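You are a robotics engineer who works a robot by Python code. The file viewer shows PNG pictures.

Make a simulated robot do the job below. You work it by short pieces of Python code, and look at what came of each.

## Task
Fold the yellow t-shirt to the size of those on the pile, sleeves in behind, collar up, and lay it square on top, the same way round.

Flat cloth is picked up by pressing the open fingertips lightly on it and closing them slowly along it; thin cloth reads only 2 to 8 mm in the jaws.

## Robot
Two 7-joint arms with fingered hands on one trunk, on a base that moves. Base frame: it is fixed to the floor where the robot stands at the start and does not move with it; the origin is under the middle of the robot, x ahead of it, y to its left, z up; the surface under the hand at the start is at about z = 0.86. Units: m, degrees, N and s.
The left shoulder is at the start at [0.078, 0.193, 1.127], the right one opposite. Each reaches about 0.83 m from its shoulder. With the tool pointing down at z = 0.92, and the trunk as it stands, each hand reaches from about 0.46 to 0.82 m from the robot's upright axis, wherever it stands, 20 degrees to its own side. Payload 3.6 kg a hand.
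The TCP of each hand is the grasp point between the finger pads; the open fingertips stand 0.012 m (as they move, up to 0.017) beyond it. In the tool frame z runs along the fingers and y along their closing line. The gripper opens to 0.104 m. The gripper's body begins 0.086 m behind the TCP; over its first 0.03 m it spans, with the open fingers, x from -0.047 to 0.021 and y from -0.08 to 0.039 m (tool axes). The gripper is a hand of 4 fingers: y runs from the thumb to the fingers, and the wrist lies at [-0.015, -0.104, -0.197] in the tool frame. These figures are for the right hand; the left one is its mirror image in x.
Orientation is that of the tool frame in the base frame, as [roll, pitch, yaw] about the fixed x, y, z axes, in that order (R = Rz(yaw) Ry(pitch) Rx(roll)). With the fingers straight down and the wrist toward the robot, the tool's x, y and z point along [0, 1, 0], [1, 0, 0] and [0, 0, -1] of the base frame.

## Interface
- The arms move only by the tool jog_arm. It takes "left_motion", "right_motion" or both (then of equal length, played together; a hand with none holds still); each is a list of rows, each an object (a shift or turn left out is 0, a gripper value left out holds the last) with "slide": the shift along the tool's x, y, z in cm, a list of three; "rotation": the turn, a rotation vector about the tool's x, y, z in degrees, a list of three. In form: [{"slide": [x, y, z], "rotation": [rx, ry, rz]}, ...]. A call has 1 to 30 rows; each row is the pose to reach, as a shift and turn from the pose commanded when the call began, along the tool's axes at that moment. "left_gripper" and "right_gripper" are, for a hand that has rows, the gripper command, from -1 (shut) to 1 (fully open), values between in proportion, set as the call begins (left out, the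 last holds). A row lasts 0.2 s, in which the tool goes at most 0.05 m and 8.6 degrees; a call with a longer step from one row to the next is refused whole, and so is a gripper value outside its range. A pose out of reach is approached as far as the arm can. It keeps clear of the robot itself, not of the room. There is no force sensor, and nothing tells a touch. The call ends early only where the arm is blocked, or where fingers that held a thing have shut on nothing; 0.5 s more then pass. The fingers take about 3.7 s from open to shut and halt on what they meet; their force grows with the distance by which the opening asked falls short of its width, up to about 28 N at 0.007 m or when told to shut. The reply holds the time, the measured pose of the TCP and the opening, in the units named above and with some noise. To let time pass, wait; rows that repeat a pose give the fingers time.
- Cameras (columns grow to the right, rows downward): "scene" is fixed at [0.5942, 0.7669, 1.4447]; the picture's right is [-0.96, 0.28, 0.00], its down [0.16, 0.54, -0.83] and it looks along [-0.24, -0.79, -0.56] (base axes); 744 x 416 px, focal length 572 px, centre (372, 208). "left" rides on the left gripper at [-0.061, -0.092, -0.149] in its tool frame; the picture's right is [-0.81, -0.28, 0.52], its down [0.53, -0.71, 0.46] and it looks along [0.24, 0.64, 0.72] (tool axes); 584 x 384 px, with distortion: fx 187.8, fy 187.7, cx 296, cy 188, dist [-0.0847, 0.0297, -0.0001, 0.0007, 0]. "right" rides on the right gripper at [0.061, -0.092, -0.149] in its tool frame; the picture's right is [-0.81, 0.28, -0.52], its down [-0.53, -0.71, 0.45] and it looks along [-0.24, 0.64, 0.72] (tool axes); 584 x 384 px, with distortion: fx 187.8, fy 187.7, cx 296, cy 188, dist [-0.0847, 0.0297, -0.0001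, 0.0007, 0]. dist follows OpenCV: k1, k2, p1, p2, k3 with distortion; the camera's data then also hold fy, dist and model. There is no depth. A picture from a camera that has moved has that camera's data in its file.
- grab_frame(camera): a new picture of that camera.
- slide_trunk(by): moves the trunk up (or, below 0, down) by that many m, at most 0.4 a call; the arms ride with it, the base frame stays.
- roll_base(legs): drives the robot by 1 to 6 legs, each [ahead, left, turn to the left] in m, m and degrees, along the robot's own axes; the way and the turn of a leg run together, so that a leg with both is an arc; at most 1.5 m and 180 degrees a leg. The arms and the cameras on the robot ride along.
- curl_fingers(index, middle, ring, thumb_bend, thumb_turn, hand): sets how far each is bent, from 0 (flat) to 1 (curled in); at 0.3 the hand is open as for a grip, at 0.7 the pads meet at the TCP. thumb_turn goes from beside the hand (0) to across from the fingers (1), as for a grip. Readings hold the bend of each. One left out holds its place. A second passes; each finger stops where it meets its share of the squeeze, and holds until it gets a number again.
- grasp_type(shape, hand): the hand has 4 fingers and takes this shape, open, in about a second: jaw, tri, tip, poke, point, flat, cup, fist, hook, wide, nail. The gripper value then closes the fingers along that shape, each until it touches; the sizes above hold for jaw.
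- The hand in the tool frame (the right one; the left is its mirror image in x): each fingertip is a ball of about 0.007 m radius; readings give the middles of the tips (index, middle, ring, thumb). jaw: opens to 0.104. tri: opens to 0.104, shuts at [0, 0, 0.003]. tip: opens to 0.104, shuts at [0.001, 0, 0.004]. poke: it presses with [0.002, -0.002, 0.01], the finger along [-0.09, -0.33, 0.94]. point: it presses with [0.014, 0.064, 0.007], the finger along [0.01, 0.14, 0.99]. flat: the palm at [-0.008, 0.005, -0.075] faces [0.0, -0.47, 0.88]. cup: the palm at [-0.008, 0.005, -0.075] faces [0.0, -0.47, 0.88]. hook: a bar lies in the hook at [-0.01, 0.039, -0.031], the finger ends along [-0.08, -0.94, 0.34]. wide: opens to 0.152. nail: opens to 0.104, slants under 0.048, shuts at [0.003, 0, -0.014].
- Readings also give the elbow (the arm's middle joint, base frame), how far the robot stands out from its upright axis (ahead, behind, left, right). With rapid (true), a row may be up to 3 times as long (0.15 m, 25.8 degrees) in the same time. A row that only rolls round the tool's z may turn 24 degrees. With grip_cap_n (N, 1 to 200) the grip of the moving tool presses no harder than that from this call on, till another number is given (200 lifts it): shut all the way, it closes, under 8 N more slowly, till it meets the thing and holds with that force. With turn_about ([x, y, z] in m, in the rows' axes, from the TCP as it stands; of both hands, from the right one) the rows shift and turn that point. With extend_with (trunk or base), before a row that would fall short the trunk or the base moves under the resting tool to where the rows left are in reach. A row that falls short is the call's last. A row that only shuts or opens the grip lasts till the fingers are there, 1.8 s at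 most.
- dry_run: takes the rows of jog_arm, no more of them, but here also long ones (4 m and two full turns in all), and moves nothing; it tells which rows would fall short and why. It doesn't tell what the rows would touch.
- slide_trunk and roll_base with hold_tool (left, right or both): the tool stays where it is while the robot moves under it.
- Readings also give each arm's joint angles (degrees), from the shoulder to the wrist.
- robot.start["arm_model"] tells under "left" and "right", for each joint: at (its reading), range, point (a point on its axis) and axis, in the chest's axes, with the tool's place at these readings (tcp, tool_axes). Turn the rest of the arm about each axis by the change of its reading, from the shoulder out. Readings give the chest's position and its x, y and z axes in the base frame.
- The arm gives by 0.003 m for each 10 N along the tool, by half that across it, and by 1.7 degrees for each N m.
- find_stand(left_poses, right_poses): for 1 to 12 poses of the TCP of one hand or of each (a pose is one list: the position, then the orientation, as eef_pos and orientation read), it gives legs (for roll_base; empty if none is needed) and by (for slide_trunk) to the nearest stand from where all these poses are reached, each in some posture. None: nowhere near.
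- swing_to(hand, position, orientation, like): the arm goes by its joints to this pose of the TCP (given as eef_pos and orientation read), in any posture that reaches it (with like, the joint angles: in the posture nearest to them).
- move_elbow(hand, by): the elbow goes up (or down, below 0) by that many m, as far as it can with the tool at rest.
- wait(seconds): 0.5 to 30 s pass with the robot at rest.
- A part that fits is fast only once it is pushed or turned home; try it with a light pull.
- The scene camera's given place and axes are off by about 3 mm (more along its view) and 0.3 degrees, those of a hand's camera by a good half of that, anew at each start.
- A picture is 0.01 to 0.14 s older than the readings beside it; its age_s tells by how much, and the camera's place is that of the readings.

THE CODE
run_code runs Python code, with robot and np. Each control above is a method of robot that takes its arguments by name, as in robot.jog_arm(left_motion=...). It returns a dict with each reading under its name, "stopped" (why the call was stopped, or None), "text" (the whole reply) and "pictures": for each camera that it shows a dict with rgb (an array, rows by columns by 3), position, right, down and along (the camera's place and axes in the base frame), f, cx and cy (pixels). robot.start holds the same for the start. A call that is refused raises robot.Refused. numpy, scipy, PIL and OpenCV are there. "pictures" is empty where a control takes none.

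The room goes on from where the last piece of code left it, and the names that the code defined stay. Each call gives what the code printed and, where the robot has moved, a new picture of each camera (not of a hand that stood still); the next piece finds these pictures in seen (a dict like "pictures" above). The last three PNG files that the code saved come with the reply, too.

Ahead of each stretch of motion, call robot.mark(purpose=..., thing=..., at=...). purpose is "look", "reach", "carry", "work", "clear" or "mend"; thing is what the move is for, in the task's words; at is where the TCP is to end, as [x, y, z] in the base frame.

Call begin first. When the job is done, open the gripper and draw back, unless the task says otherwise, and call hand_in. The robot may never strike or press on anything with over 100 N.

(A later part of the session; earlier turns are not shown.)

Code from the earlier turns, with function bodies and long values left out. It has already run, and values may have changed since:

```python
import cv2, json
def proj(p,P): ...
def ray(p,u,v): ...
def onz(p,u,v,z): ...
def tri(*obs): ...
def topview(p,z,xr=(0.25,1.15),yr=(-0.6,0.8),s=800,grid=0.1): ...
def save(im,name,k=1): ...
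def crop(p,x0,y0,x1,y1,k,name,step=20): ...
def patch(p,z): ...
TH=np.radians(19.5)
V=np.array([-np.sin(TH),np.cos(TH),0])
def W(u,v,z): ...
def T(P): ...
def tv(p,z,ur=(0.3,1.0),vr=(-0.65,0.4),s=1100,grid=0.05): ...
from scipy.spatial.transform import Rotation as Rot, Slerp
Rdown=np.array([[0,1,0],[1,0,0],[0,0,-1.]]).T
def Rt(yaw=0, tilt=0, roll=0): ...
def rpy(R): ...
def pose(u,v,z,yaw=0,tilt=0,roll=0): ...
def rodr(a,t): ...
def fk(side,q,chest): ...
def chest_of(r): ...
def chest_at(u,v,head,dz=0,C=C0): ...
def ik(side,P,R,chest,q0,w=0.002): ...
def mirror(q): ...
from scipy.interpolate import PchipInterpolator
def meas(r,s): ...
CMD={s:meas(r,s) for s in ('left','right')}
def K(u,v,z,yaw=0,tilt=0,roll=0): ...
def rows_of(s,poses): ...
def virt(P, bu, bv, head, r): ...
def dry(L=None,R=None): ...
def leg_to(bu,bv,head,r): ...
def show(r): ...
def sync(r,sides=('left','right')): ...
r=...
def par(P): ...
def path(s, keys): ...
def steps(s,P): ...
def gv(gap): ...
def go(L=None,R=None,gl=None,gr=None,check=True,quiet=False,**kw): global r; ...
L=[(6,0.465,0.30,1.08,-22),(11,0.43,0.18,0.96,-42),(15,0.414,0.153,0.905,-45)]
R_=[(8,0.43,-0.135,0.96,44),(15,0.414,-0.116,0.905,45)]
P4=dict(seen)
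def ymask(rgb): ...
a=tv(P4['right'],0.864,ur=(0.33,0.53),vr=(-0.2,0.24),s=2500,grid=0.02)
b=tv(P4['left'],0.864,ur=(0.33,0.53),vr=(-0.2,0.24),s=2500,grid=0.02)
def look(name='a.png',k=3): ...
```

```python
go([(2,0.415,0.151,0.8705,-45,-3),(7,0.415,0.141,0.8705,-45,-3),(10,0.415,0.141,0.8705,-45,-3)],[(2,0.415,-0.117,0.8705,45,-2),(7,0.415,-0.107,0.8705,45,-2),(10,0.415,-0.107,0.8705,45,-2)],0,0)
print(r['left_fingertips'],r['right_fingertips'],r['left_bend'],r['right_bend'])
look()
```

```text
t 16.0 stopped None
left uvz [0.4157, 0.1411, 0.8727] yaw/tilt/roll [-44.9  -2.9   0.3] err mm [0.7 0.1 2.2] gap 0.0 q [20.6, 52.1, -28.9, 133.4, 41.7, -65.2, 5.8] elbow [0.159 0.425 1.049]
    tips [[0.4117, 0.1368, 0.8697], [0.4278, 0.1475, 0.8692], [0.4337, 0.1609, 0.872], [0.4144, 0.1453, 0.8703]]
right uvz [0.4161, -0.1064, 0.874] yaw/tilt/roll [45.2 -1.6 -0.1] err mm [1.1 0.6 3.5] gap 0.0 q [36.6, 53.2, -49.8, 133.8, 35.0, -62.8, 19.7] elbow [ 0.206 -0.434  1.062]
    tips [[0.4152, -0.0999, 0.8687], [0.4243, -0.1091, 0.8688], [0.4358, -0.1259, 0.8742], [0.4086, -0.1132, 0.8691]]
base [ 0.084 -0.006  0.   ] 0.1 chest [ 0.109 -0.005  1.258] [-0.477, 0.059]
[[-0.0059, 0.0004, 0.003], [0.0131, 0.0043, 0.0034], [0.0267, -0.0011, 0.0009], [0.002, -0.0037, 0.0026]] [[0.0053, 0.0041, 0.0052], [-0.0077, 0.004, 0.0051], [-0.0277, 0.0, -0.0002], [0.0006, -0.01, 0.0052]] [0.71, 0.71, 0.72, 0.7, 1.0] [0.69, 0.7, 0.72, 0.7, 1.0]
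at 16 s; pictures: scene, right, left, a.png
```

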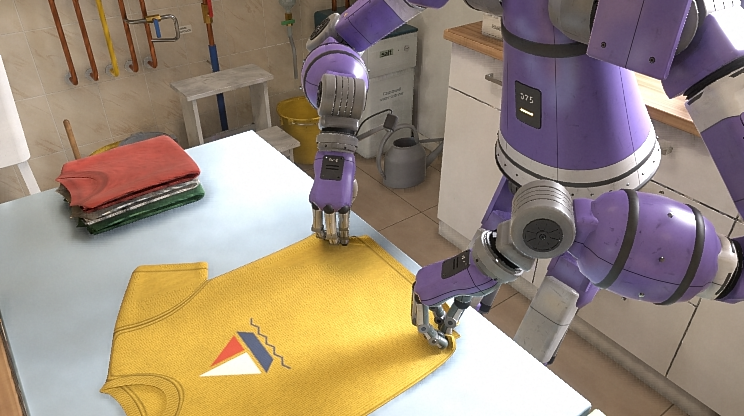

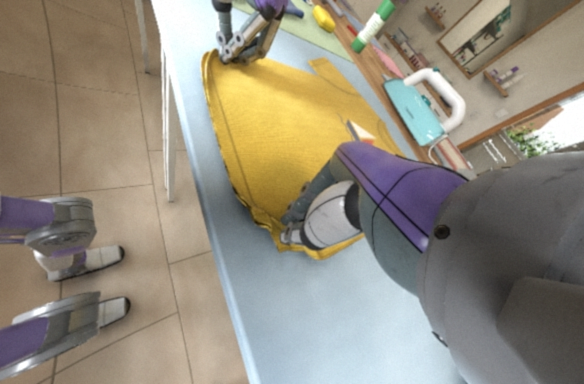

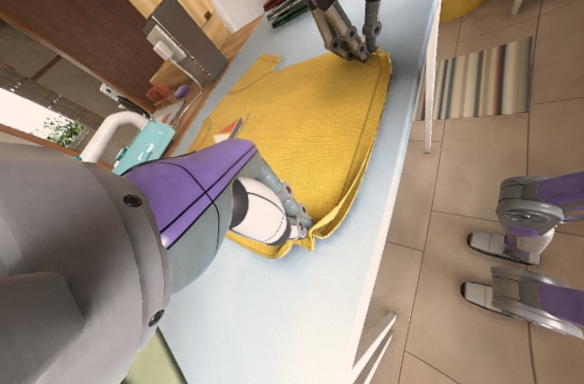

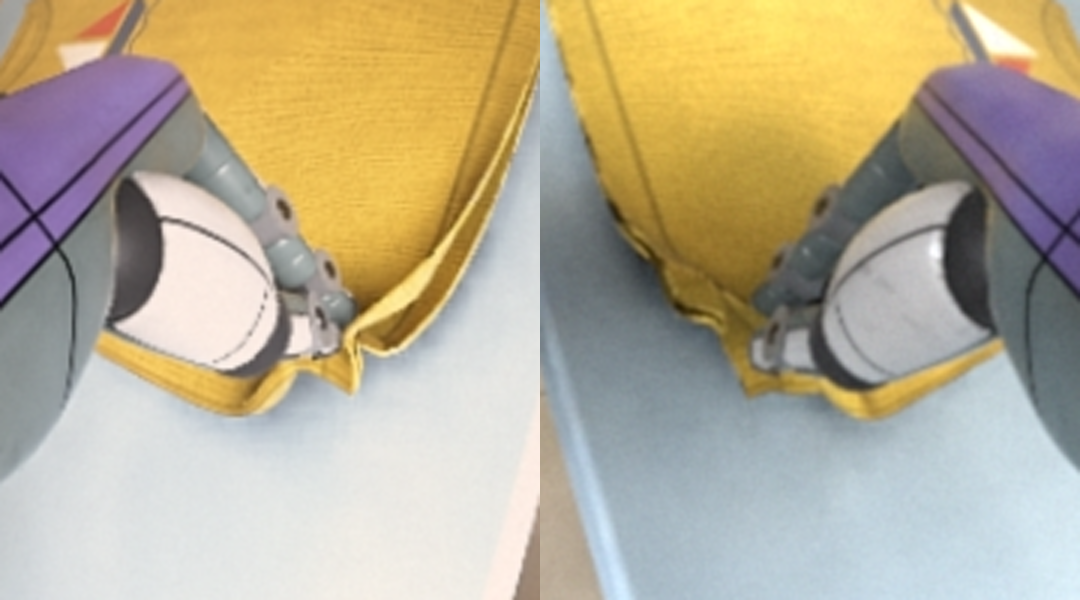

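```python
robot.mark(purpose="work",thing="turn the yellow t-shirt over",at=[float(x) for x in W(0.78,0.10,0.885)])
go([(3,0.417,0.141,0.889,-45,-2),(7,0.428,0.143,0.935,-45,0)],[(3,0.417,-0.107,0.889,45,-2),(7,0.428,-0.109,0.935,45,0)])
print(r['left_fingertips'],r['right_fingertips'],r['left_bend'],r['right_bend'])
look()
```

```text
t 18.0 stopped None
left uvz [0.4286, 0.1433, 0.9351] yaw/tilt/roll [-44.9   0.1   0.1] err mm [0.6 0.3 0.1] gap 0.0 q [25.8, 55.4, -23.7, 138.7, 50.3, -69.2, 8.5] elbow [0.176 0.438 1.069]
    tips [[0.4233, 0.1387, 0.9322], [0.4404, 0.1473, 0.9304], [0.4467, 0.163, 0.9342], [0.4281, 0.1467, 0.9319]]
right uvz [0.4281, -0.1096, 0.9354] yaw/tilt/roll [45.2 -0.2  0.1] err mm [ 0.1 -0.6  0.4] gap 0.0 q [43.0, 55.2, -44.9, 139.1, 44.4, -68.8, 21.1] elbow [ 0.226 -0.442  1.081]
    tips [[0.4272, -0.1029, 0.9302], [0.438, -0.1132, 0.9306], [0.4477, -0.1291, 0.9356], [0.4206, -0.1163, 0.9302]]
base [ 0.084 -0.005  0.   ] 0.1 chest [ 0.11  -0.004  1.258] [-0.477, 0.059]
[[-0.0071, -0.0005, 0.0029], [0.0111, 0.0055, 0.0047], [0.0267, -0.0011, 0.0009], [0.002, -0.0028, 0.0032]] [[0.0053, 0.0041, 0.0052], [-0.0096, 0.0045, 0.0048], [-0.0277, 0.0, -0.0002], [0.0006, -0.01, 0.0052]] [0.71, 0.69, 0.72, 0.7, 1.0] [0.69, 0.7, 0.72, 0.7, 1.0]
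at 18 s; pictures: scene, right, left, a.png
```

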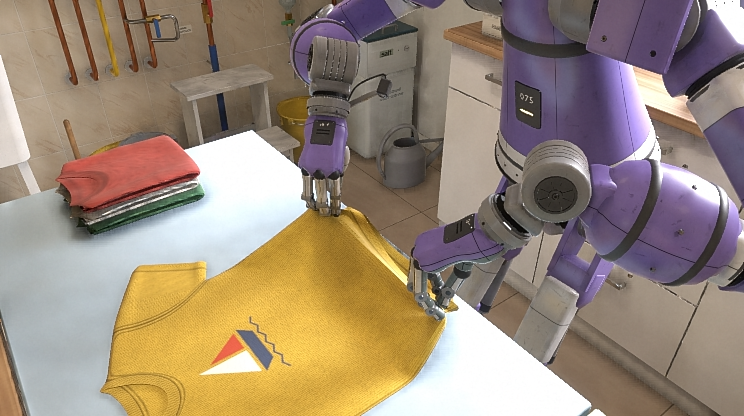

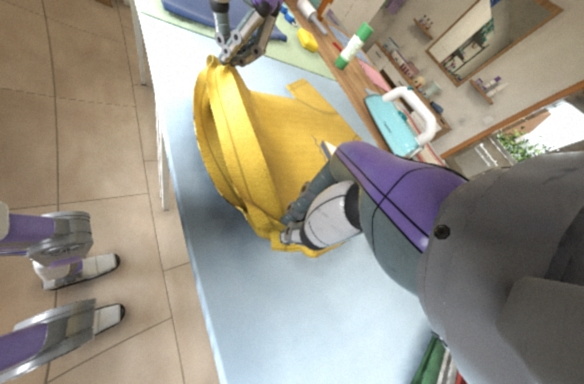

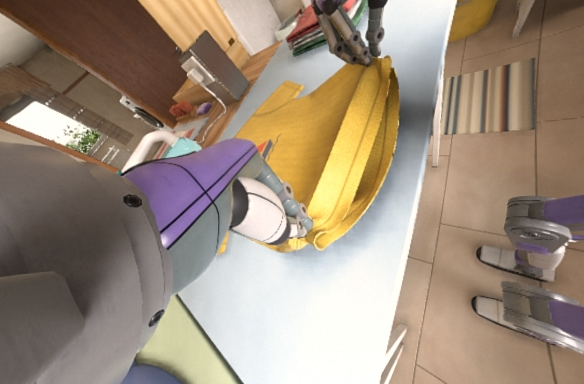

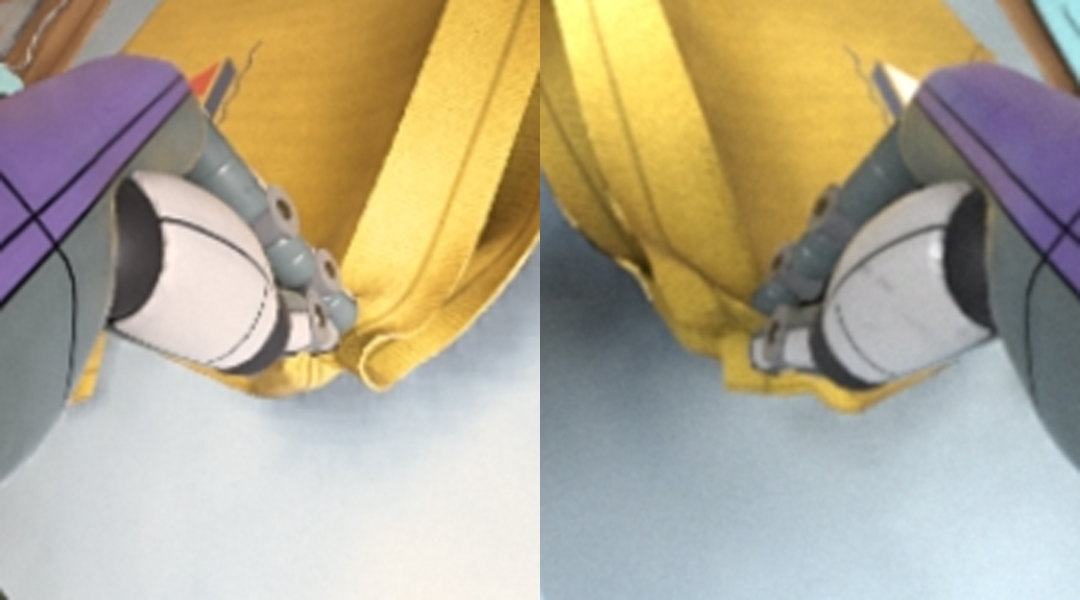

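```python
def sym(keys,h=0.125):
    # keys: row,u,vc,z,yaw(right hand's),tilt[,half spread]
    L=[(k[0],k[1],k[2]+(k[6] if len(k)>6 else h),k[3],-k[4],k[5]) for k in keys]
    R=[(k[0],k[1],k[2]-(k[6] if len(k)>6 else h),k[3],k[4],k[5]) for k in keys]
    return L,R
L,R_=sym([(7,0.48,0.01,1.08,45,3),(14,0.455,-0.005,1.22,45,10),(22,0.385,-0.02,1.305,45,15)])
print(steps('left',path('left',L)))
go(L,R_)
```

```text
(np.float64(0.029), 1.2)
t 23.1 stopped None
left uvz [0.385, 0.1053, 1.3049] yaw/tilt/roll [-44.9  14.7   0.1] err mm [ 0.   0.3 -0.1] gap 0.0 q [105.1, 50.3, -21.4, 137.8, 102.0, -97.6, 43.5] elbow [0.338 0.421 1.265]
    tips [[0.3809, 0.1011, 1.3021], [0.3974, 0.1066, 1.3014], [0.4033, 0.1248, 1.3038], [0.3868, 0.1075, 1.3036]]
right uvz [0.3856, -0.1446, 1.3047] yaw/tilt/roll [44.9 15.1  0.2] err mm [ 0.6  0.4 -0.3] gap 0.0 q [98.7, 54.9, -13.9, 136.6, 105.2, -97.7, 37.3] elbow [ 0.314 -0.449  1.247]
    tips [[0.3856, -0.1371, 1.3008], [0.3969, -0.1461, 1.3003], [0.4052, -0.1642, 1.3048], [0.3793, -0.1501, 1.2971]]
base [ 0.084 -0.005  0.   ] 0.1 chest [ 0.109 -0.004  1.259] [-0.477, 0.059]
at 23 s; pictures: scene, right, left
```

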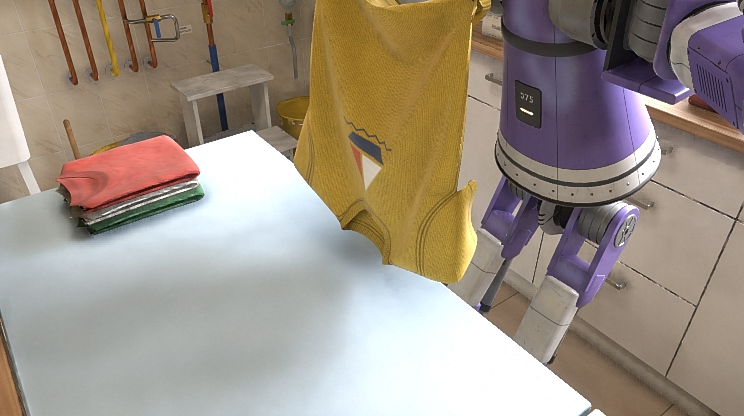

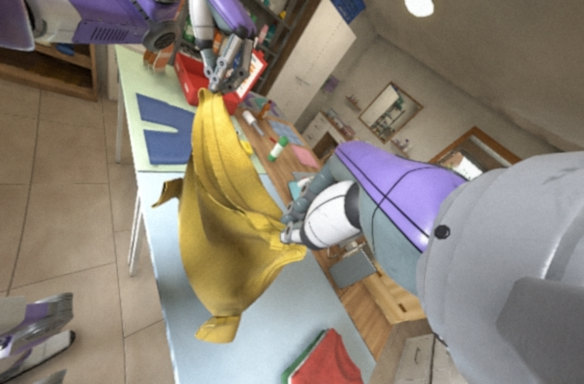

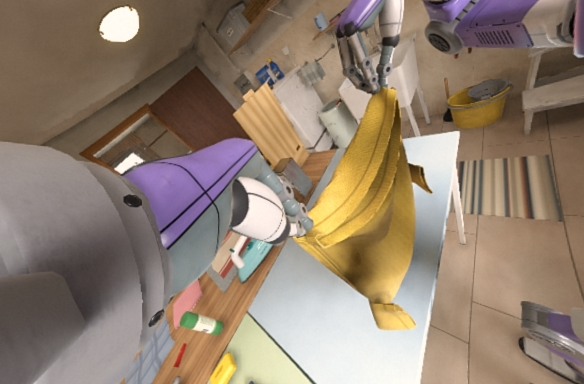

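```python
P5={c:robot.grab_frame(camera=c)['pictures'][c] for c in ('scene','left','right')}
def onv(p,x,y,v):
    o,d=ray(p,x,y); return T(o+d*(v-o@V)/(d@V))
print(onv(P5['scene'],342,228,-0.072),onv(P5['scene'],384,264,0.032))
print('left sleeve',tri((P5['scene'],472,181),(P5['left'],415,326)),T(tri((P5['scene'],472,181),(P5['left'],415,326))[0]))
crop(P5['scene'],250,0,540,320,3,'a.png')
```

```text
[ 0.439 -0.072  0.926] [0.437 0.032 0.924]
left sleeve (array([0.28 , 0.217, 1.058]), [0.017519048497462417, 0.017519048497462386]) [0.336 0.111 1.058]
at 28 s; pictures: a.png
```

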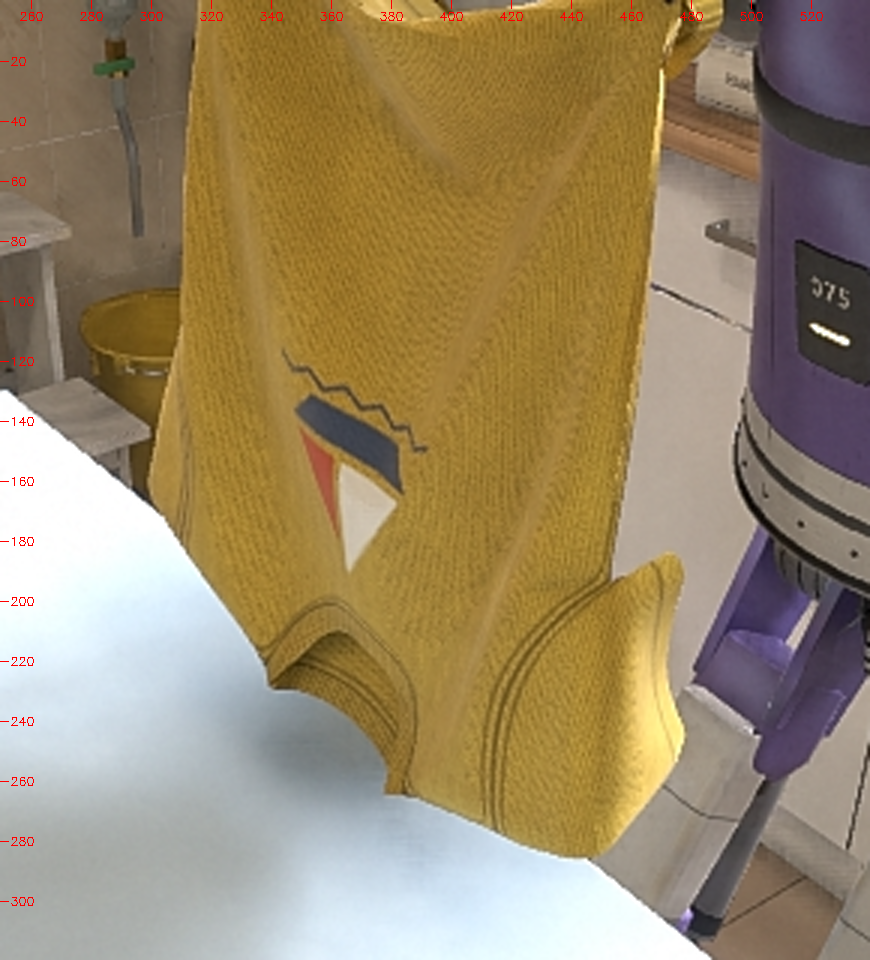

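```python
for vc in (-0.02,-0.04):
    a,b,c=onv(P5['scene'],367,133,vc),onv(P5['scene'],366,190,vc),onv(P5['scene'],360,200,vc)
    print(vc,a,b,c,np.linalg.norm(a-b),onv(P5['scene'],342,228,vc-0.052),onv(P5['scene'],384,264,vc+0.052))
for ub in (0.33,0.31):
    L,R_=sym([(6,ub,-0.022,1.275,48,12),(11,ub+0.06,-0.025,1.235,48,10),(16,ub+0.15,-0.028,1.175,45,8),(22,0.60,-0.03,1.07,35,5),(30,0.76,-0.03,0.92,15,0)])
    print(ub,dry(path('left',L),path('right',R_)).split('left fingertips')[0])
```

```text
-0.02 [ 0.428 -0.02   1.105] [ 0.43  -0.02   1.018] [ 0.44  -0.02   1.006] 0.08713999960933468 [ 0.439 -0.072  0.926] [0.437 0.032 0.924]
-0.04 [ 0.413 -0.04   1.093] [ 0.416 -0.04   1.003] [ 0.426 -0.04   0.99 ] 0.09034035967031585 [ 0.426 -0.092  0.908] [0.421 0.012 0.903]
0.33 left hand would fall short: row 5, 6, 7, 8, 9, 10 (row 5: joint 4 at its end (1 is at the shoulder); short by 0.01 m and 1.0 degrees; another posture of the arm reaches the last pose; with extend_with the robot looks for a place from which the rows are in reach)
right hand would fall short: row 6, 7, 8, 9 (row 6: joint 4 at its end (1 is at the shoulder); short by 0.007 m and 0.0 degrees; another posture of the arm reaches the last pose; with extend_with the robot looks for a place from which the rows are in reach)

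0.31 left hand would fall short: row 4, 5, 6, 7, 8, 9, 10, 11, 12, 13 (row 4: joint 4 at its end (1 is at the shoulder); short by 0.009 m and 0.0 degrees; another posture of the arm reaches the last pose; with extend_with the robot looks for a place from which the rows are in reach)
right hand would fall short: row 5, 6, 7, 8, 9, 10, 11 (row 5: joint 4 at its end (1 is at the shoulder); short by 0.013 m and 1.0 degrees; another posture of the arm reaches the last pose; with extend_with the robot looks for a place from which the rows are in reach)
at 32 s; pictures: scene
```

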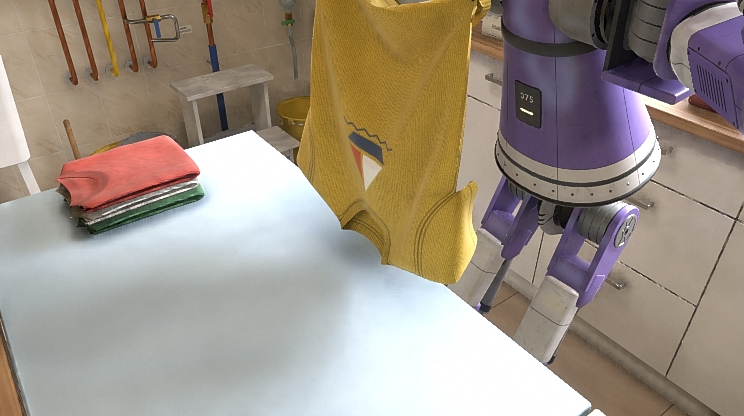

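```python
for ub,yw,tl in ((0.335,55,0),(0.345,55,0),(0.345,60,5),(0.355,50,0)):
    L,R_=sym([(6,ub,-0.02,1.28,yw,tl),(11,ub+0.06,-0.02,1.24,yw,tl),(16,ub+0.15,-0.02,1.18,yw-5,tl),(22,0.61,-0.02,1.07,35,5),(30,0.76,-0.02,0.93,15,0)])
    print(ub,dry(path('left',L),path('right',R_)).split('left fingertips')[0])
```

```text
0.335 every row is in reach

0.345 every row is in reach

0.345 every row is in reach

0.355 every row is in reach
at 34 s; pictures: scene
```

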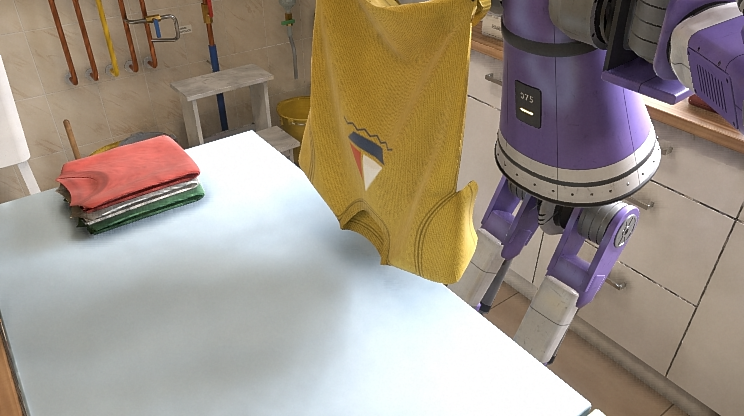

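```python
L,R_=sym([(7,0.335,-0.02,1.273,55,0),(12,0.395,-0.02,1.235,55,0),(19,0.51,-0.02,1.155,48,0)])
go(L,R_)
```

```text
t 38.5 stopped None
left uvz [0.5107, 0.1053, 1.1545] yaw/tilt/roll [-48.1  -0.   -0.2] err mm [ 0.7  0.3 -0.5] gap 0.0 q [87.5, 47.9, -41.6, 122.9, 81.6, -89.4, 18.3] elbow [0.345 0.406 1.187]
    tips [[0.5051, 0.101, 1.1519], [0.5211, 0.1042, 1.1479], [0.5299, 0.1239, 1.1535], [0.5116, 0.1075, 1.1519]]
right uvz [0.5102, -0.1452, 1.1546] yaw/tilt/roll [48.1 -0.   0.2] err mm [ 0.2 -0.2 -0.4] gap 0.0 q [85.5, 52.9, -39.0, 122.4, 84.9, -88.1, 13.5] elbow [ 0.323 -0.435  1.189]
    tips [[0.509, -0.1386, 1.1494], [0.5205, -0.1471, 1.1486], [0.5308, -0.1637, 1.1547], [0.503, -0.1523, 1.1494]]
base [ 0.084 -0.005  0.   ] 0.1 chest [ 0.11  -0.004  1.257] [-0.477, 0.059]
at 39 s; pictures: scene, right, left
```

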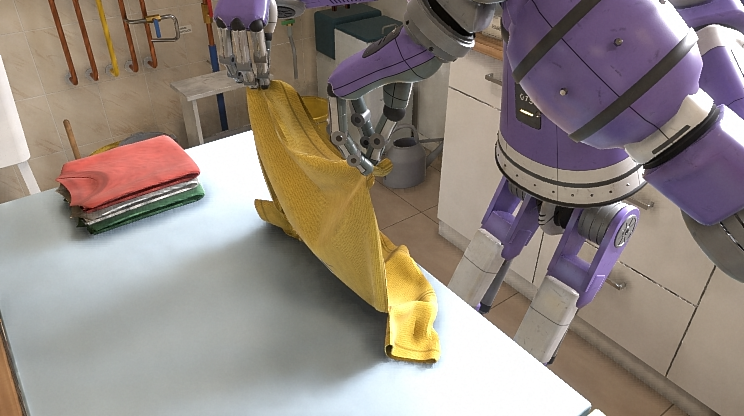

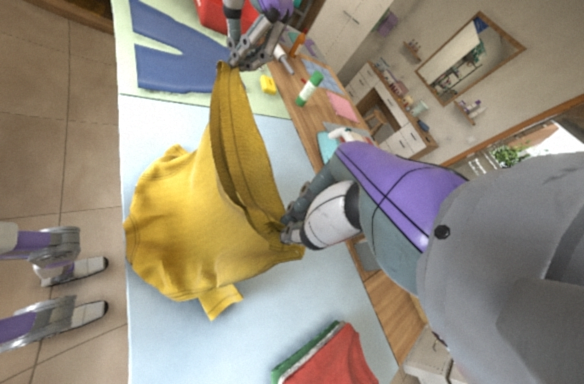

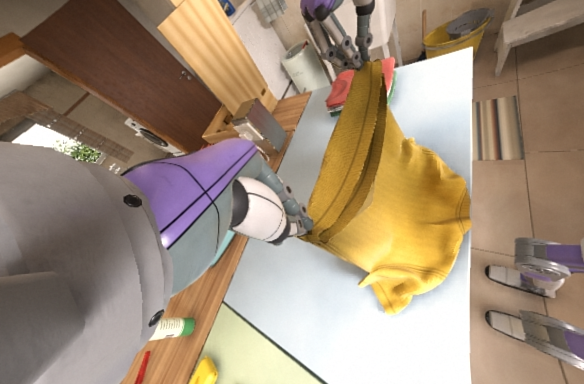

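```python
def top2(z=0.866,ur=(0.3,0.9),vr=(-0.36,0.30),s=1300,cams=('left','right','scene'),P=None):
    P=P or {c:robot.grab_frame(camera=c)['pictures'][c] for c in cams}
    for c in cams: save(tv(P[c],z,ur=ur,vr=vr,s=s),f't_{c}.png')
    return P
P6=top2(ur=(0.3,0.75))
```

```text
at 39 s; pictures: t_left.png, t_right.png, t_scene.png
```

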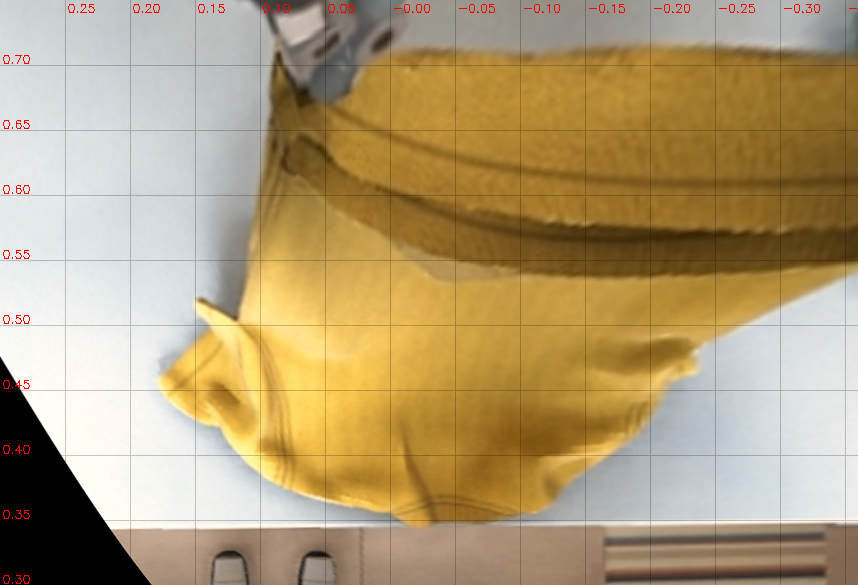

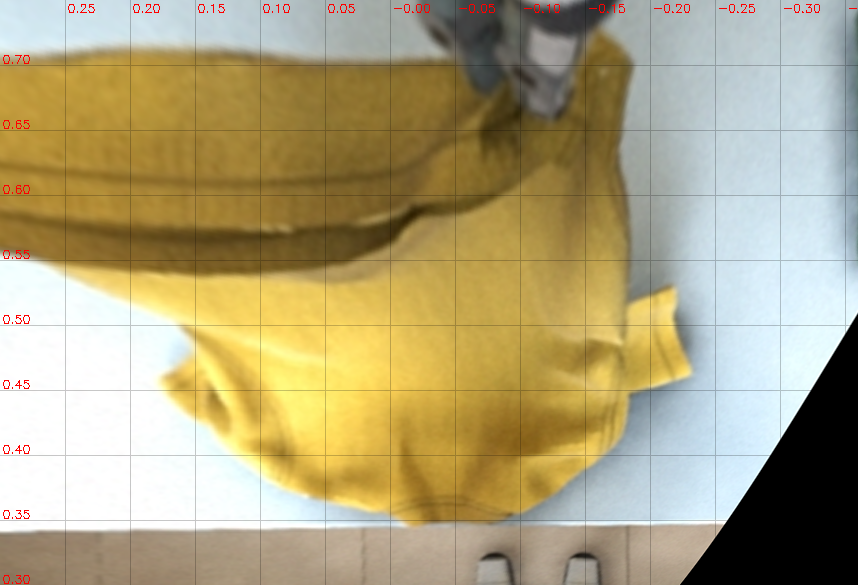

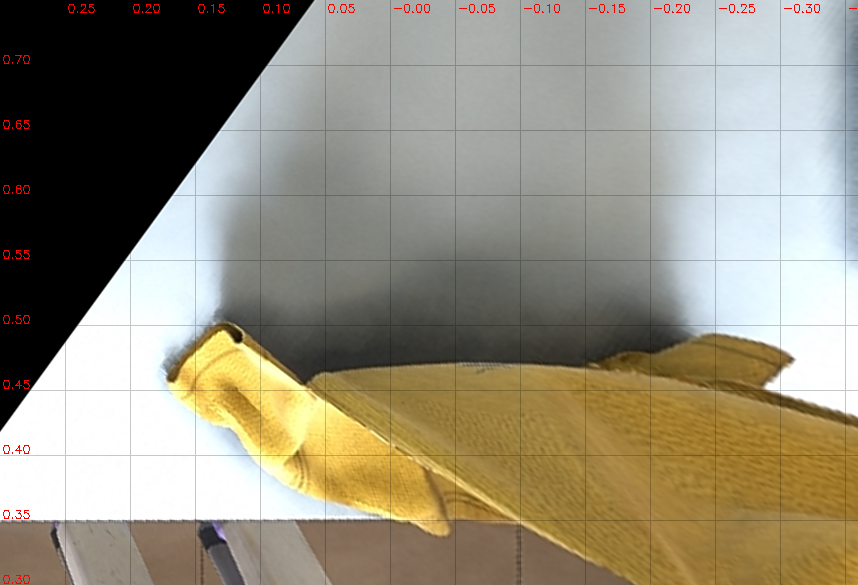

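```python
L,R_=sym([(6,0.61,-0.03,1.075,38,0),(12,0.72,-0.038,0.97,22,0),(18,0.782,-0.04,0.895,12,0)])
go(L,R_)
P7=top2()
```

```text
t 43.2 stopped None
left uvz [0.7825, 0.0851, 0.8949] yaw/tilt/roll [-12.   -0.    0.2] err mm [ 0.5  0.1 -0.1] gap 0.0 q [81.9, 10.1, -55.4, 42.0, 41.3, -51.5, 16.0] elbow [0.413 0.219 1.123]
    tips [[0.7804, 0.0784, 0.8923], [0.7915, 0.0904, 0.8883], [0.787, 0.1114, 0.8941], [0.7818, 0.0874, 0.8923]]
right uvz [0.7819, -0.1649, 0.8945] yaw/tilt/roll [12.1 -0.  -0.1] err mm [-0.1  0.1 -0.5] gap 0.0 q [80.4, 17.6, -52.7, 44.5, 47.0, -51.0, 8.0] elbow [ 0.403 -0.27   1.121]
    tips [[0.7844, -0.1588, 0.8906], [0.7891, -0.1723, 0.8885], [0.7877, -0.1919, 0.8947], [0.7722, -0.169, 0.8907]]
base [ 0.084 -0.005  0.   ] 0.1 chest [ 0.11  -0.004  1.259] [-0.477, 0.059]
at 44 s; pictures: scene, right, left, t_left.png, t_right.png, t_scene.png
```

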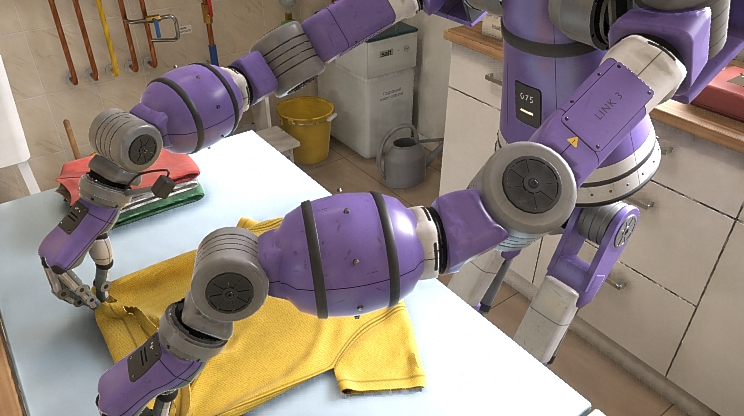

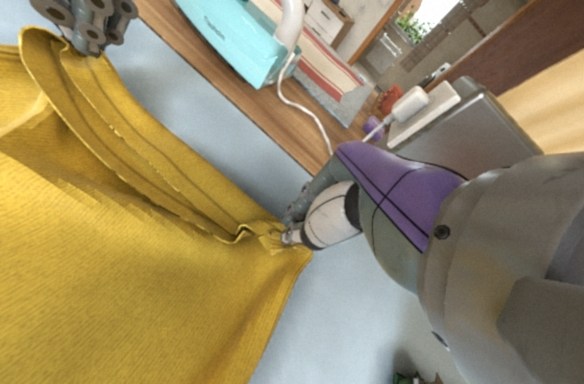

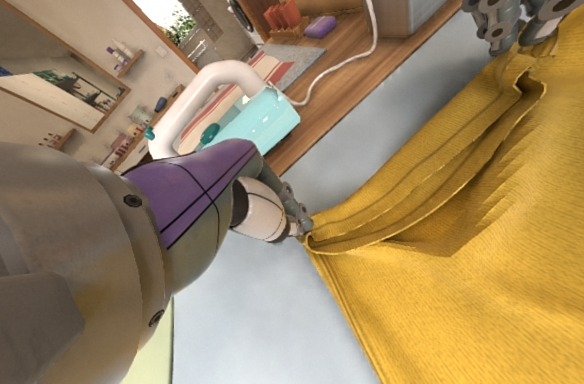

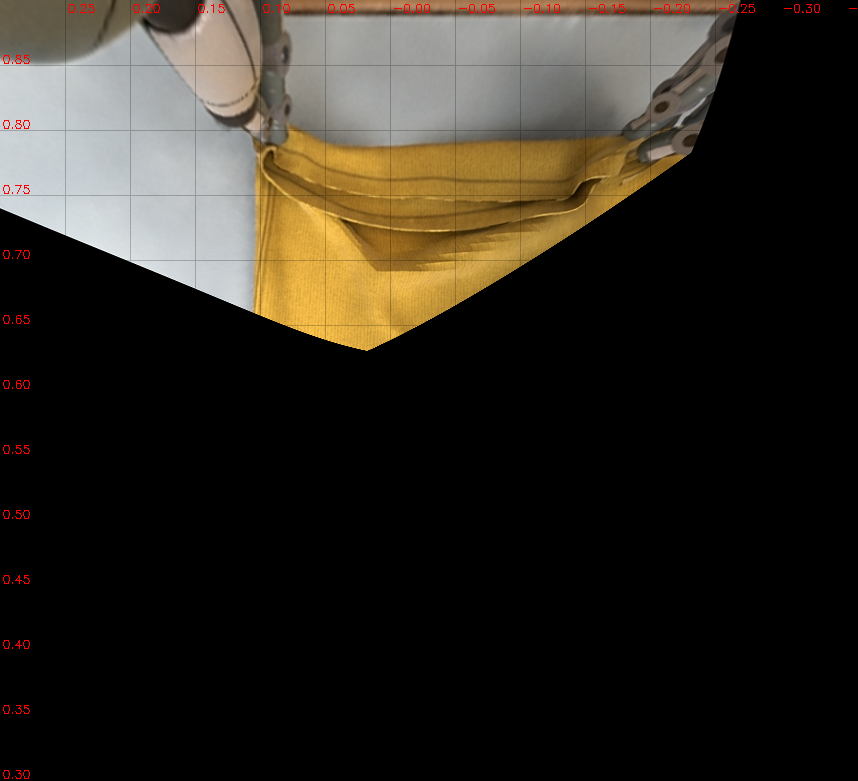

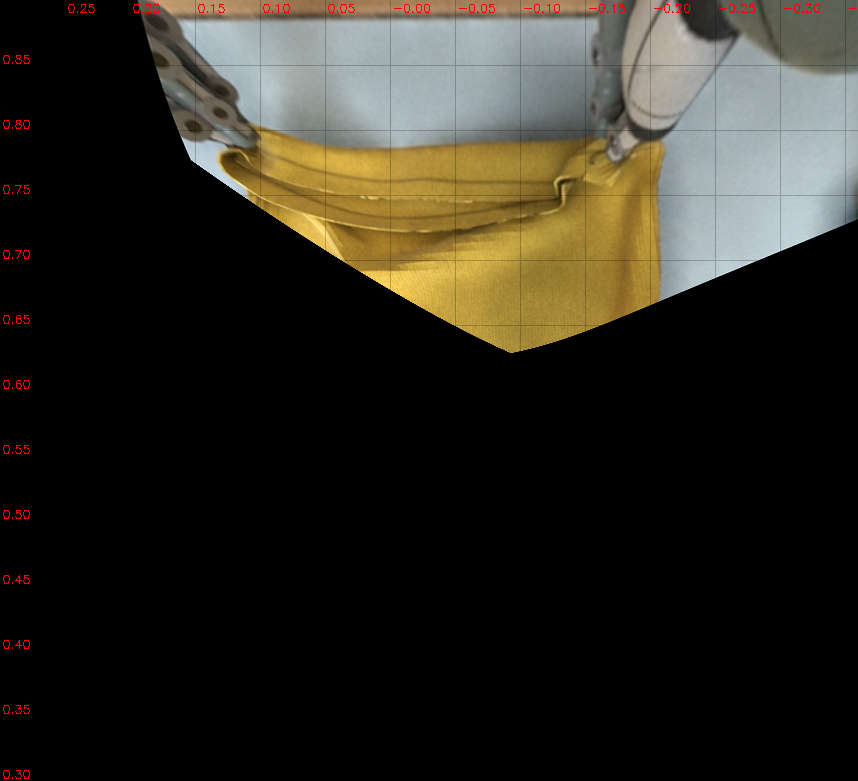

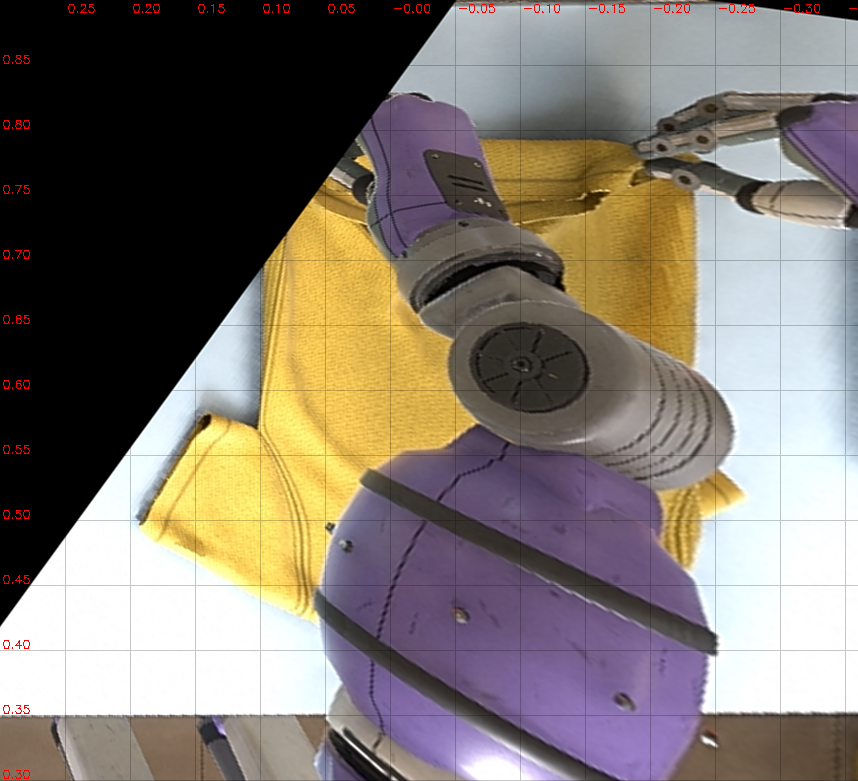

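```python
robot.mark(purpose="clear",thing="hem of the yellow t-shirt",at=[float(x) for x in W(0.78,0.11,0.95)])
L,R_=sym([(3,0.787,-0.04,0.889,12,0,0.128),(7,0.792,-0.04,0.892,12,2,0.138),(12,0.80,-0.04,0.95,14,8,0.15)])
go(L,R_,0.04,0.04)
```

```text
t 46.4 stopped None
left uvz [0.8005, 0.1106, 0.9494] yaw/tilt/roll [-14.   8.  -0.] err mm [ 0.5  0.6 -0.6] gap 0.0402 q [82.4, 18.1, -54.7, 53.3, 43.1, -49.9, 15.8] elbow [0.408 0.262 1.129]
    tips [[0.8261, 0.0982, 0.9491], [0.8304, 0.1146, 0.9495], [0.8342, 0.1302, 0.9538], [0.7734, 0.1173, 0.942]]
right uvz [0.8006, -0.1904, 0.9502] yaw/tilt/roll [14.   7.8 -0. ] err mm [ 0.6 -0.4  0.2] gap 0.0402 q [80.8, 23.7, -49.2, 52.7, 48.8, -49.6, 5.0] elbow [ 0.396 -0.302  1.128]
    tips [[0.8255, -0.1775, 0.9499], [0.8295, -0.1948, 0.9495], [0.8329, -0.2111, 0.9541], [0.7739, -0.1965, 0.9434]]
base [ 0.084 -0.005  0.   ] 0.1 chest [ 0.11  -0.004  1.258] [-0.477, 0.059]
at 46 s; pictures: scene, right, left
```

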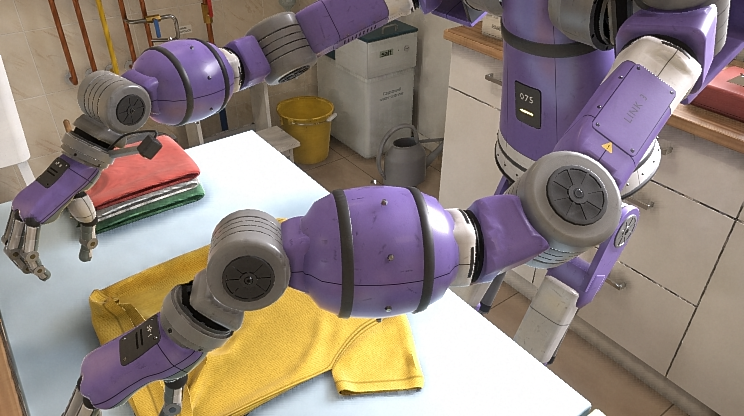

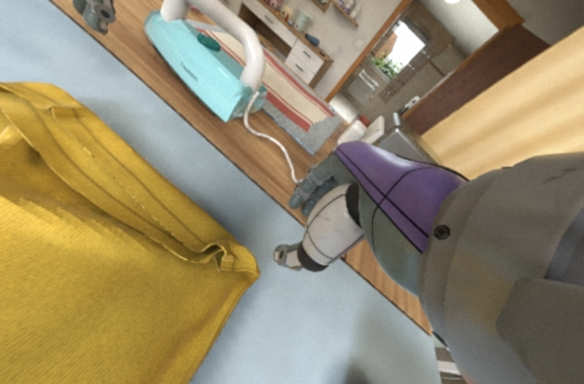

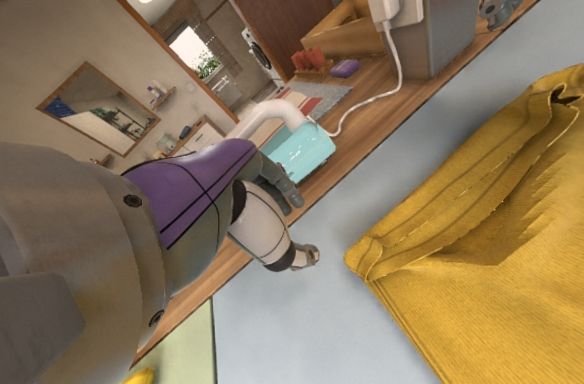

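```python
P8={c:robot.grab_frame(camera=c)['pictures'][c] for c in ('scene','left','right')}
a=tv(P8['left'],0.87,ur=(0.62,0.86),vr=(-0.27,0.17),s=2500,grid=0.02); b=tv(P8['right'],0.87,ur=(0.62,0.86),vr=(-0.27,0.17),s=2500,grid=0.02)
save(np.vstack([a,b]),'a.png')
crop(P8['left'],320,40,584,330,4,'b.png'); crop(P8['right'],0,60,280,330,4,'c.png')
```

```text
at 46 s; pictures: a.png, b.png, c.png
```

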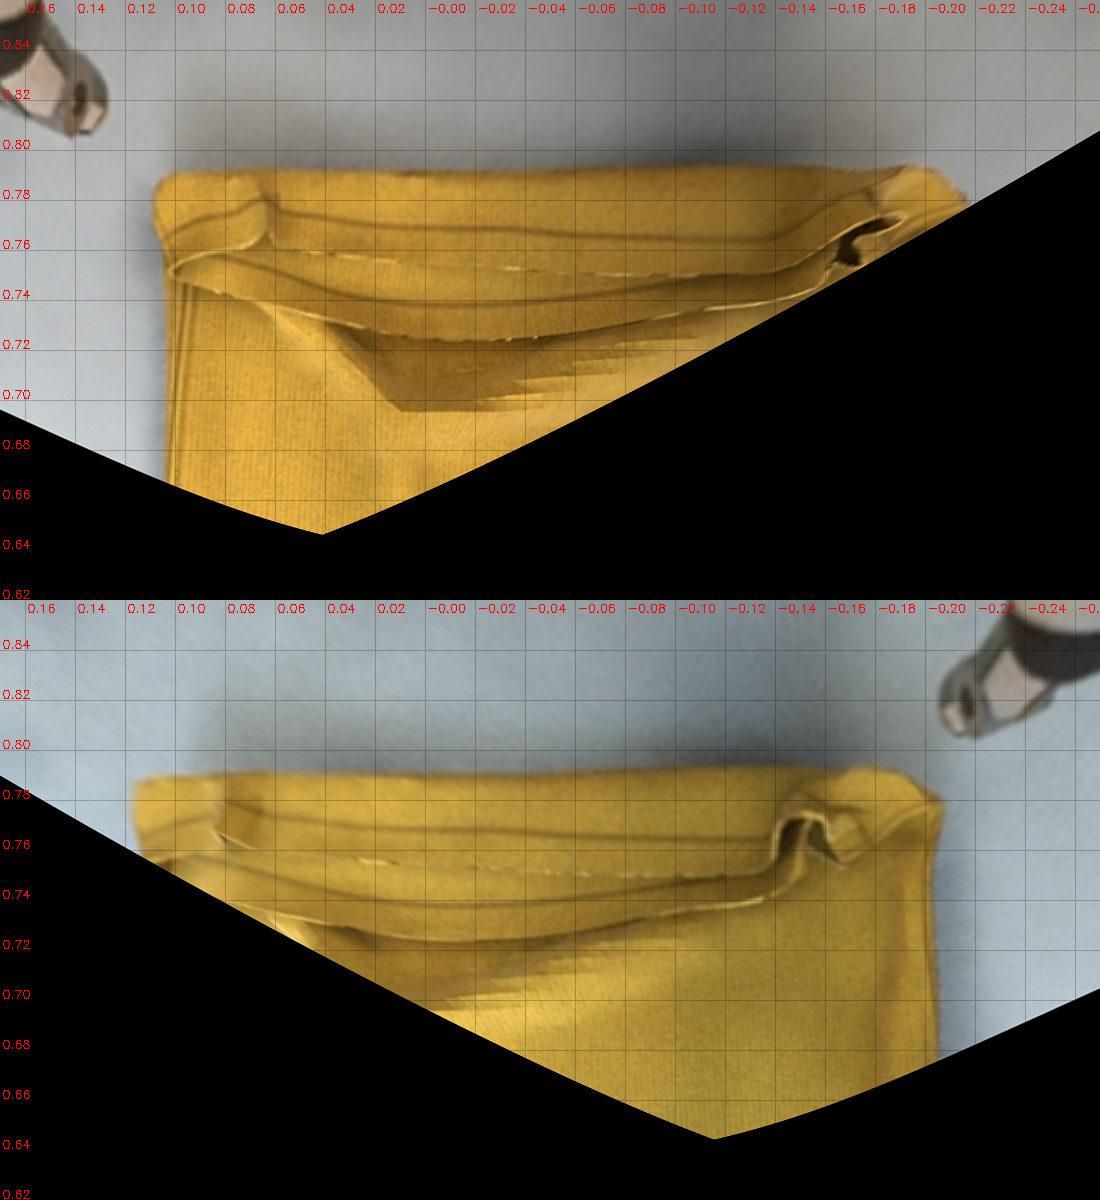

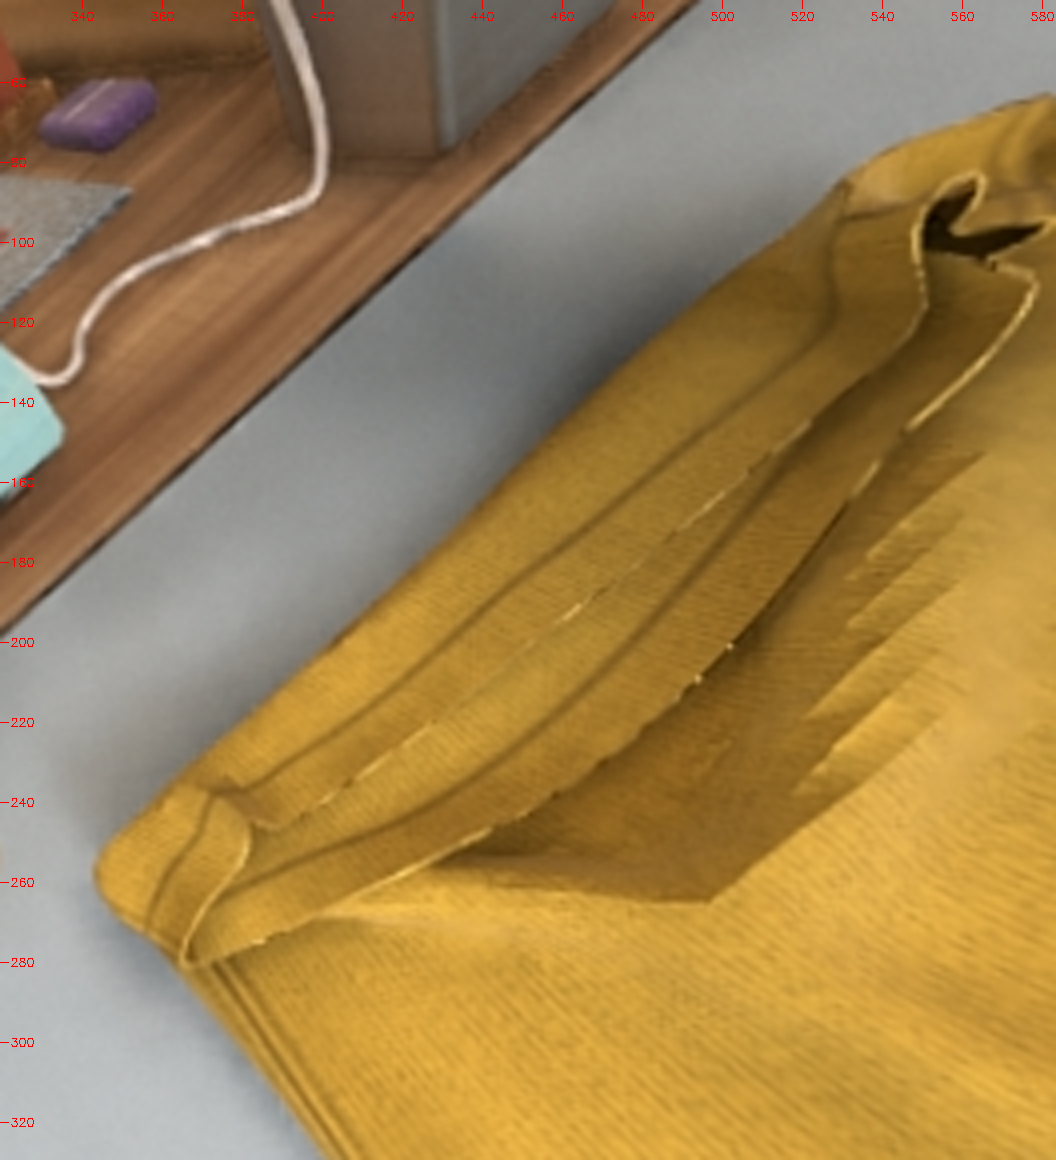

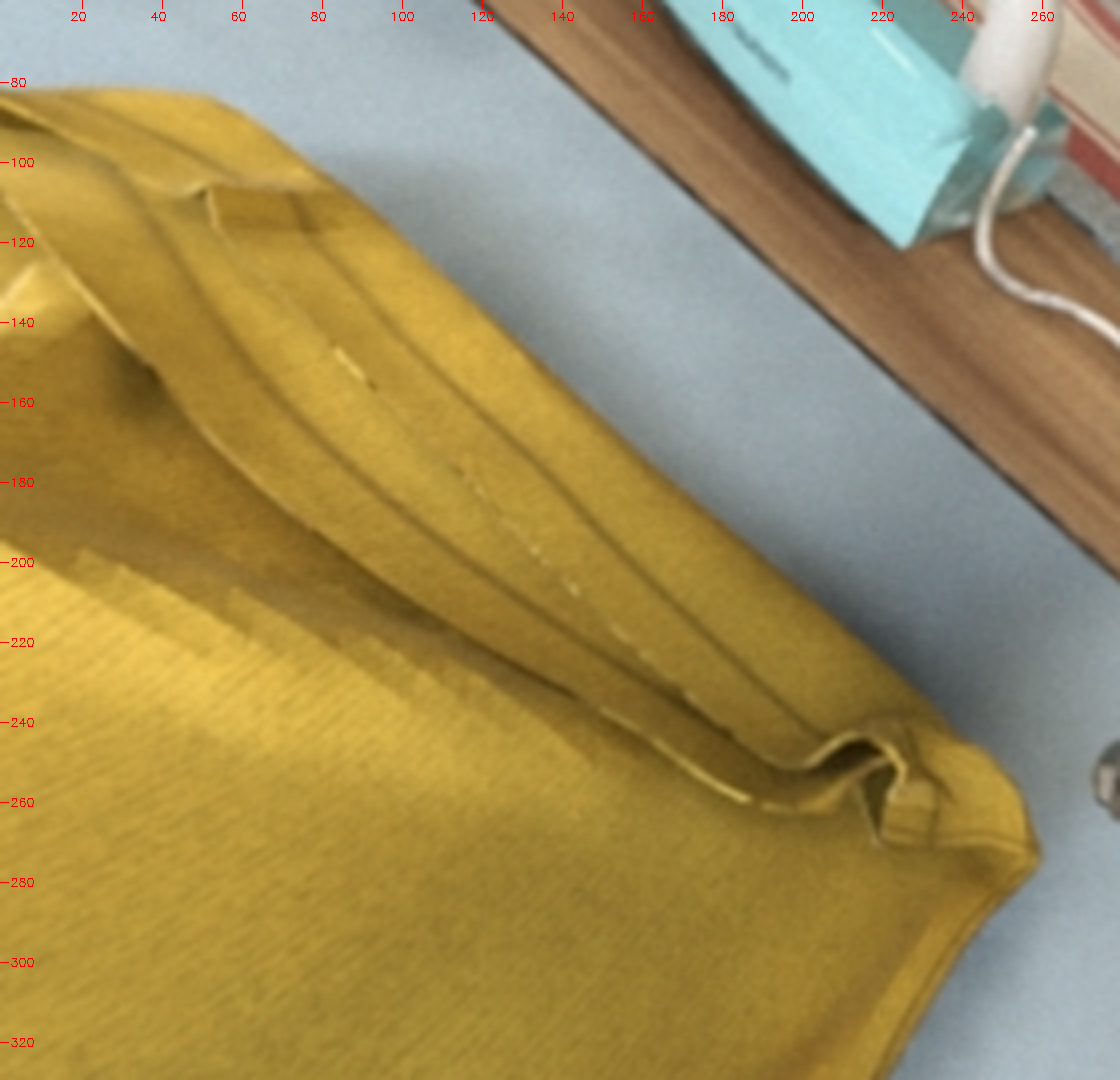

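```python
robot.mark(purpose="mend",thing="turned-back hem of the yellow t-shirt",at=[float(x) for x in W(0.85,0.06,0.89)])
lg=leg_to(0.135,-0.048,0,r); print(lg)
r=robot.roll_base(legs=[lg],hold_tool='both'); show(r); sync(r)
def tipK(s,row,tip_uvz,yaw,tilt,roll=0,tip=(0,-0.028,0.0025)):
    R=Rt(yaw,tilt,roll); p=T(W(*tip_uvz)-R@np.array(tip)); return (row,p[0],p[1],p[2],yaw,tilt,roll)
L=[tipK('left',6,(0.695,0.05,0.915),-15,20),tipK('left',10,(0.70,0.045,0.8745),-15,22),tipK('left',15,(0.765,0.05,0.8745),-15,22),tipK('left',19,(0.805,0.056,0.877),-15,22),tipK('left',23,(0.838,0.06,0.876),-15,22),tipK('left',27,(0.835,0.07,0.93),-15,18)]
R_=[tipK('right',6,(0.695,-0.14,0.915),15,20),tipK('right',10,(0.70,-0.135,0.8745),15,22),tipK('right',15,(0.765,-0.138,0.8745),15,22),tipK('right',19,(0.805,-0.143,0.877),15,22),tipK('right',23,(0.836,-0.147,0.876),15,22),tipK('right',27,(0.825,-0.15,0.93),15,18)]
print(np.round(R_,3)); print(dry(path('left',L),path('right',R_)))
# the grey box behind the mat
p=P8['left']; print(T(onz(p,432,78,0.858)),T(onz(p,394,79,0.858)),T(onz(p,472,42,0.858)))
```

```text
[0.05118665187495576, -0.04256532215011614, -0.10000000000000142]
t 48.8 stopped None
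left uvz [0.8009, 0.1106, 0.9498] yaw/tilt/roll [-14.1   8.    0. ] err mm [ 0.9  0.6 -0.2] gap 0.0402 q [74.9, 31.5, -52.8, 75.0, 42.1, -54.9, 21.8] elbow [0.42  0.288 1.109]
    tips [[0.8264, 0.0981, 0.9495], [0.8307, 0.1146, 0.9499], [0.8346, 0.1302, 0.9542], [0.7737, 0.1173, 0.9424]]
right uvz [0.8003, -0.1895, 0.9499] yaw/tilt/roll [13.9  7.8  0. ] err mm [ 0.3  0.5 -0.1] gap 0.0399 q [74.7, 28.9, -52.0, 74.8, 39.8, -56.4, 22.7] elbow [ 0.424 -0.371  1.105]
    tips [[0.8253, -0.1768, 0.9496], [0.8292, -0.194, 0.9492], [0.8326, -0.2103, 0.9538], [0.7737, -0.1956, 0.9431]]
base [ 0.132 -0.046  0.   ] 0.5 chest [ 0.161 -0.047  1.258] [-0.477, 0.059]
[[ 6.     0.72  -0.133  0.927 15.    20.     0.   ]
 [10.     0.724 -0.129  0.887 15.    22.     0.   ]
 [15.     0.789 -0.132  0.887 15.    22.     0.   ]
 [19.     0.829 -0.137  0.89  15.    22.     0.   ]
 [23.     0.86  -0.141  0.889 15.    22.     0.   ]
 [27.     0.85  -0.143  0.941 15.    18.     0.   ]]
every row is in reach
left fingertips at the last pose, as now bent (base frame): [[0.817, 0.343, 0.946], [0.815, 0.36, 0.946], [0.814, 0.376, 0.95], [0.763, 0.345, 0.929]]
right fingertips at the last pose, as now bent (base frame): [[0.868, 0.169, 0.946], [0.877, 0.155, 0.946], [0.886, 0.14, 0.95], [0.828, 0.134, 0.93]]
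[ 0.93  -0.217  0.858] [ 1.008 -0.208  0.858] [ 0.929 -0.308  0.858]
at 49 s; pictures: scene
```

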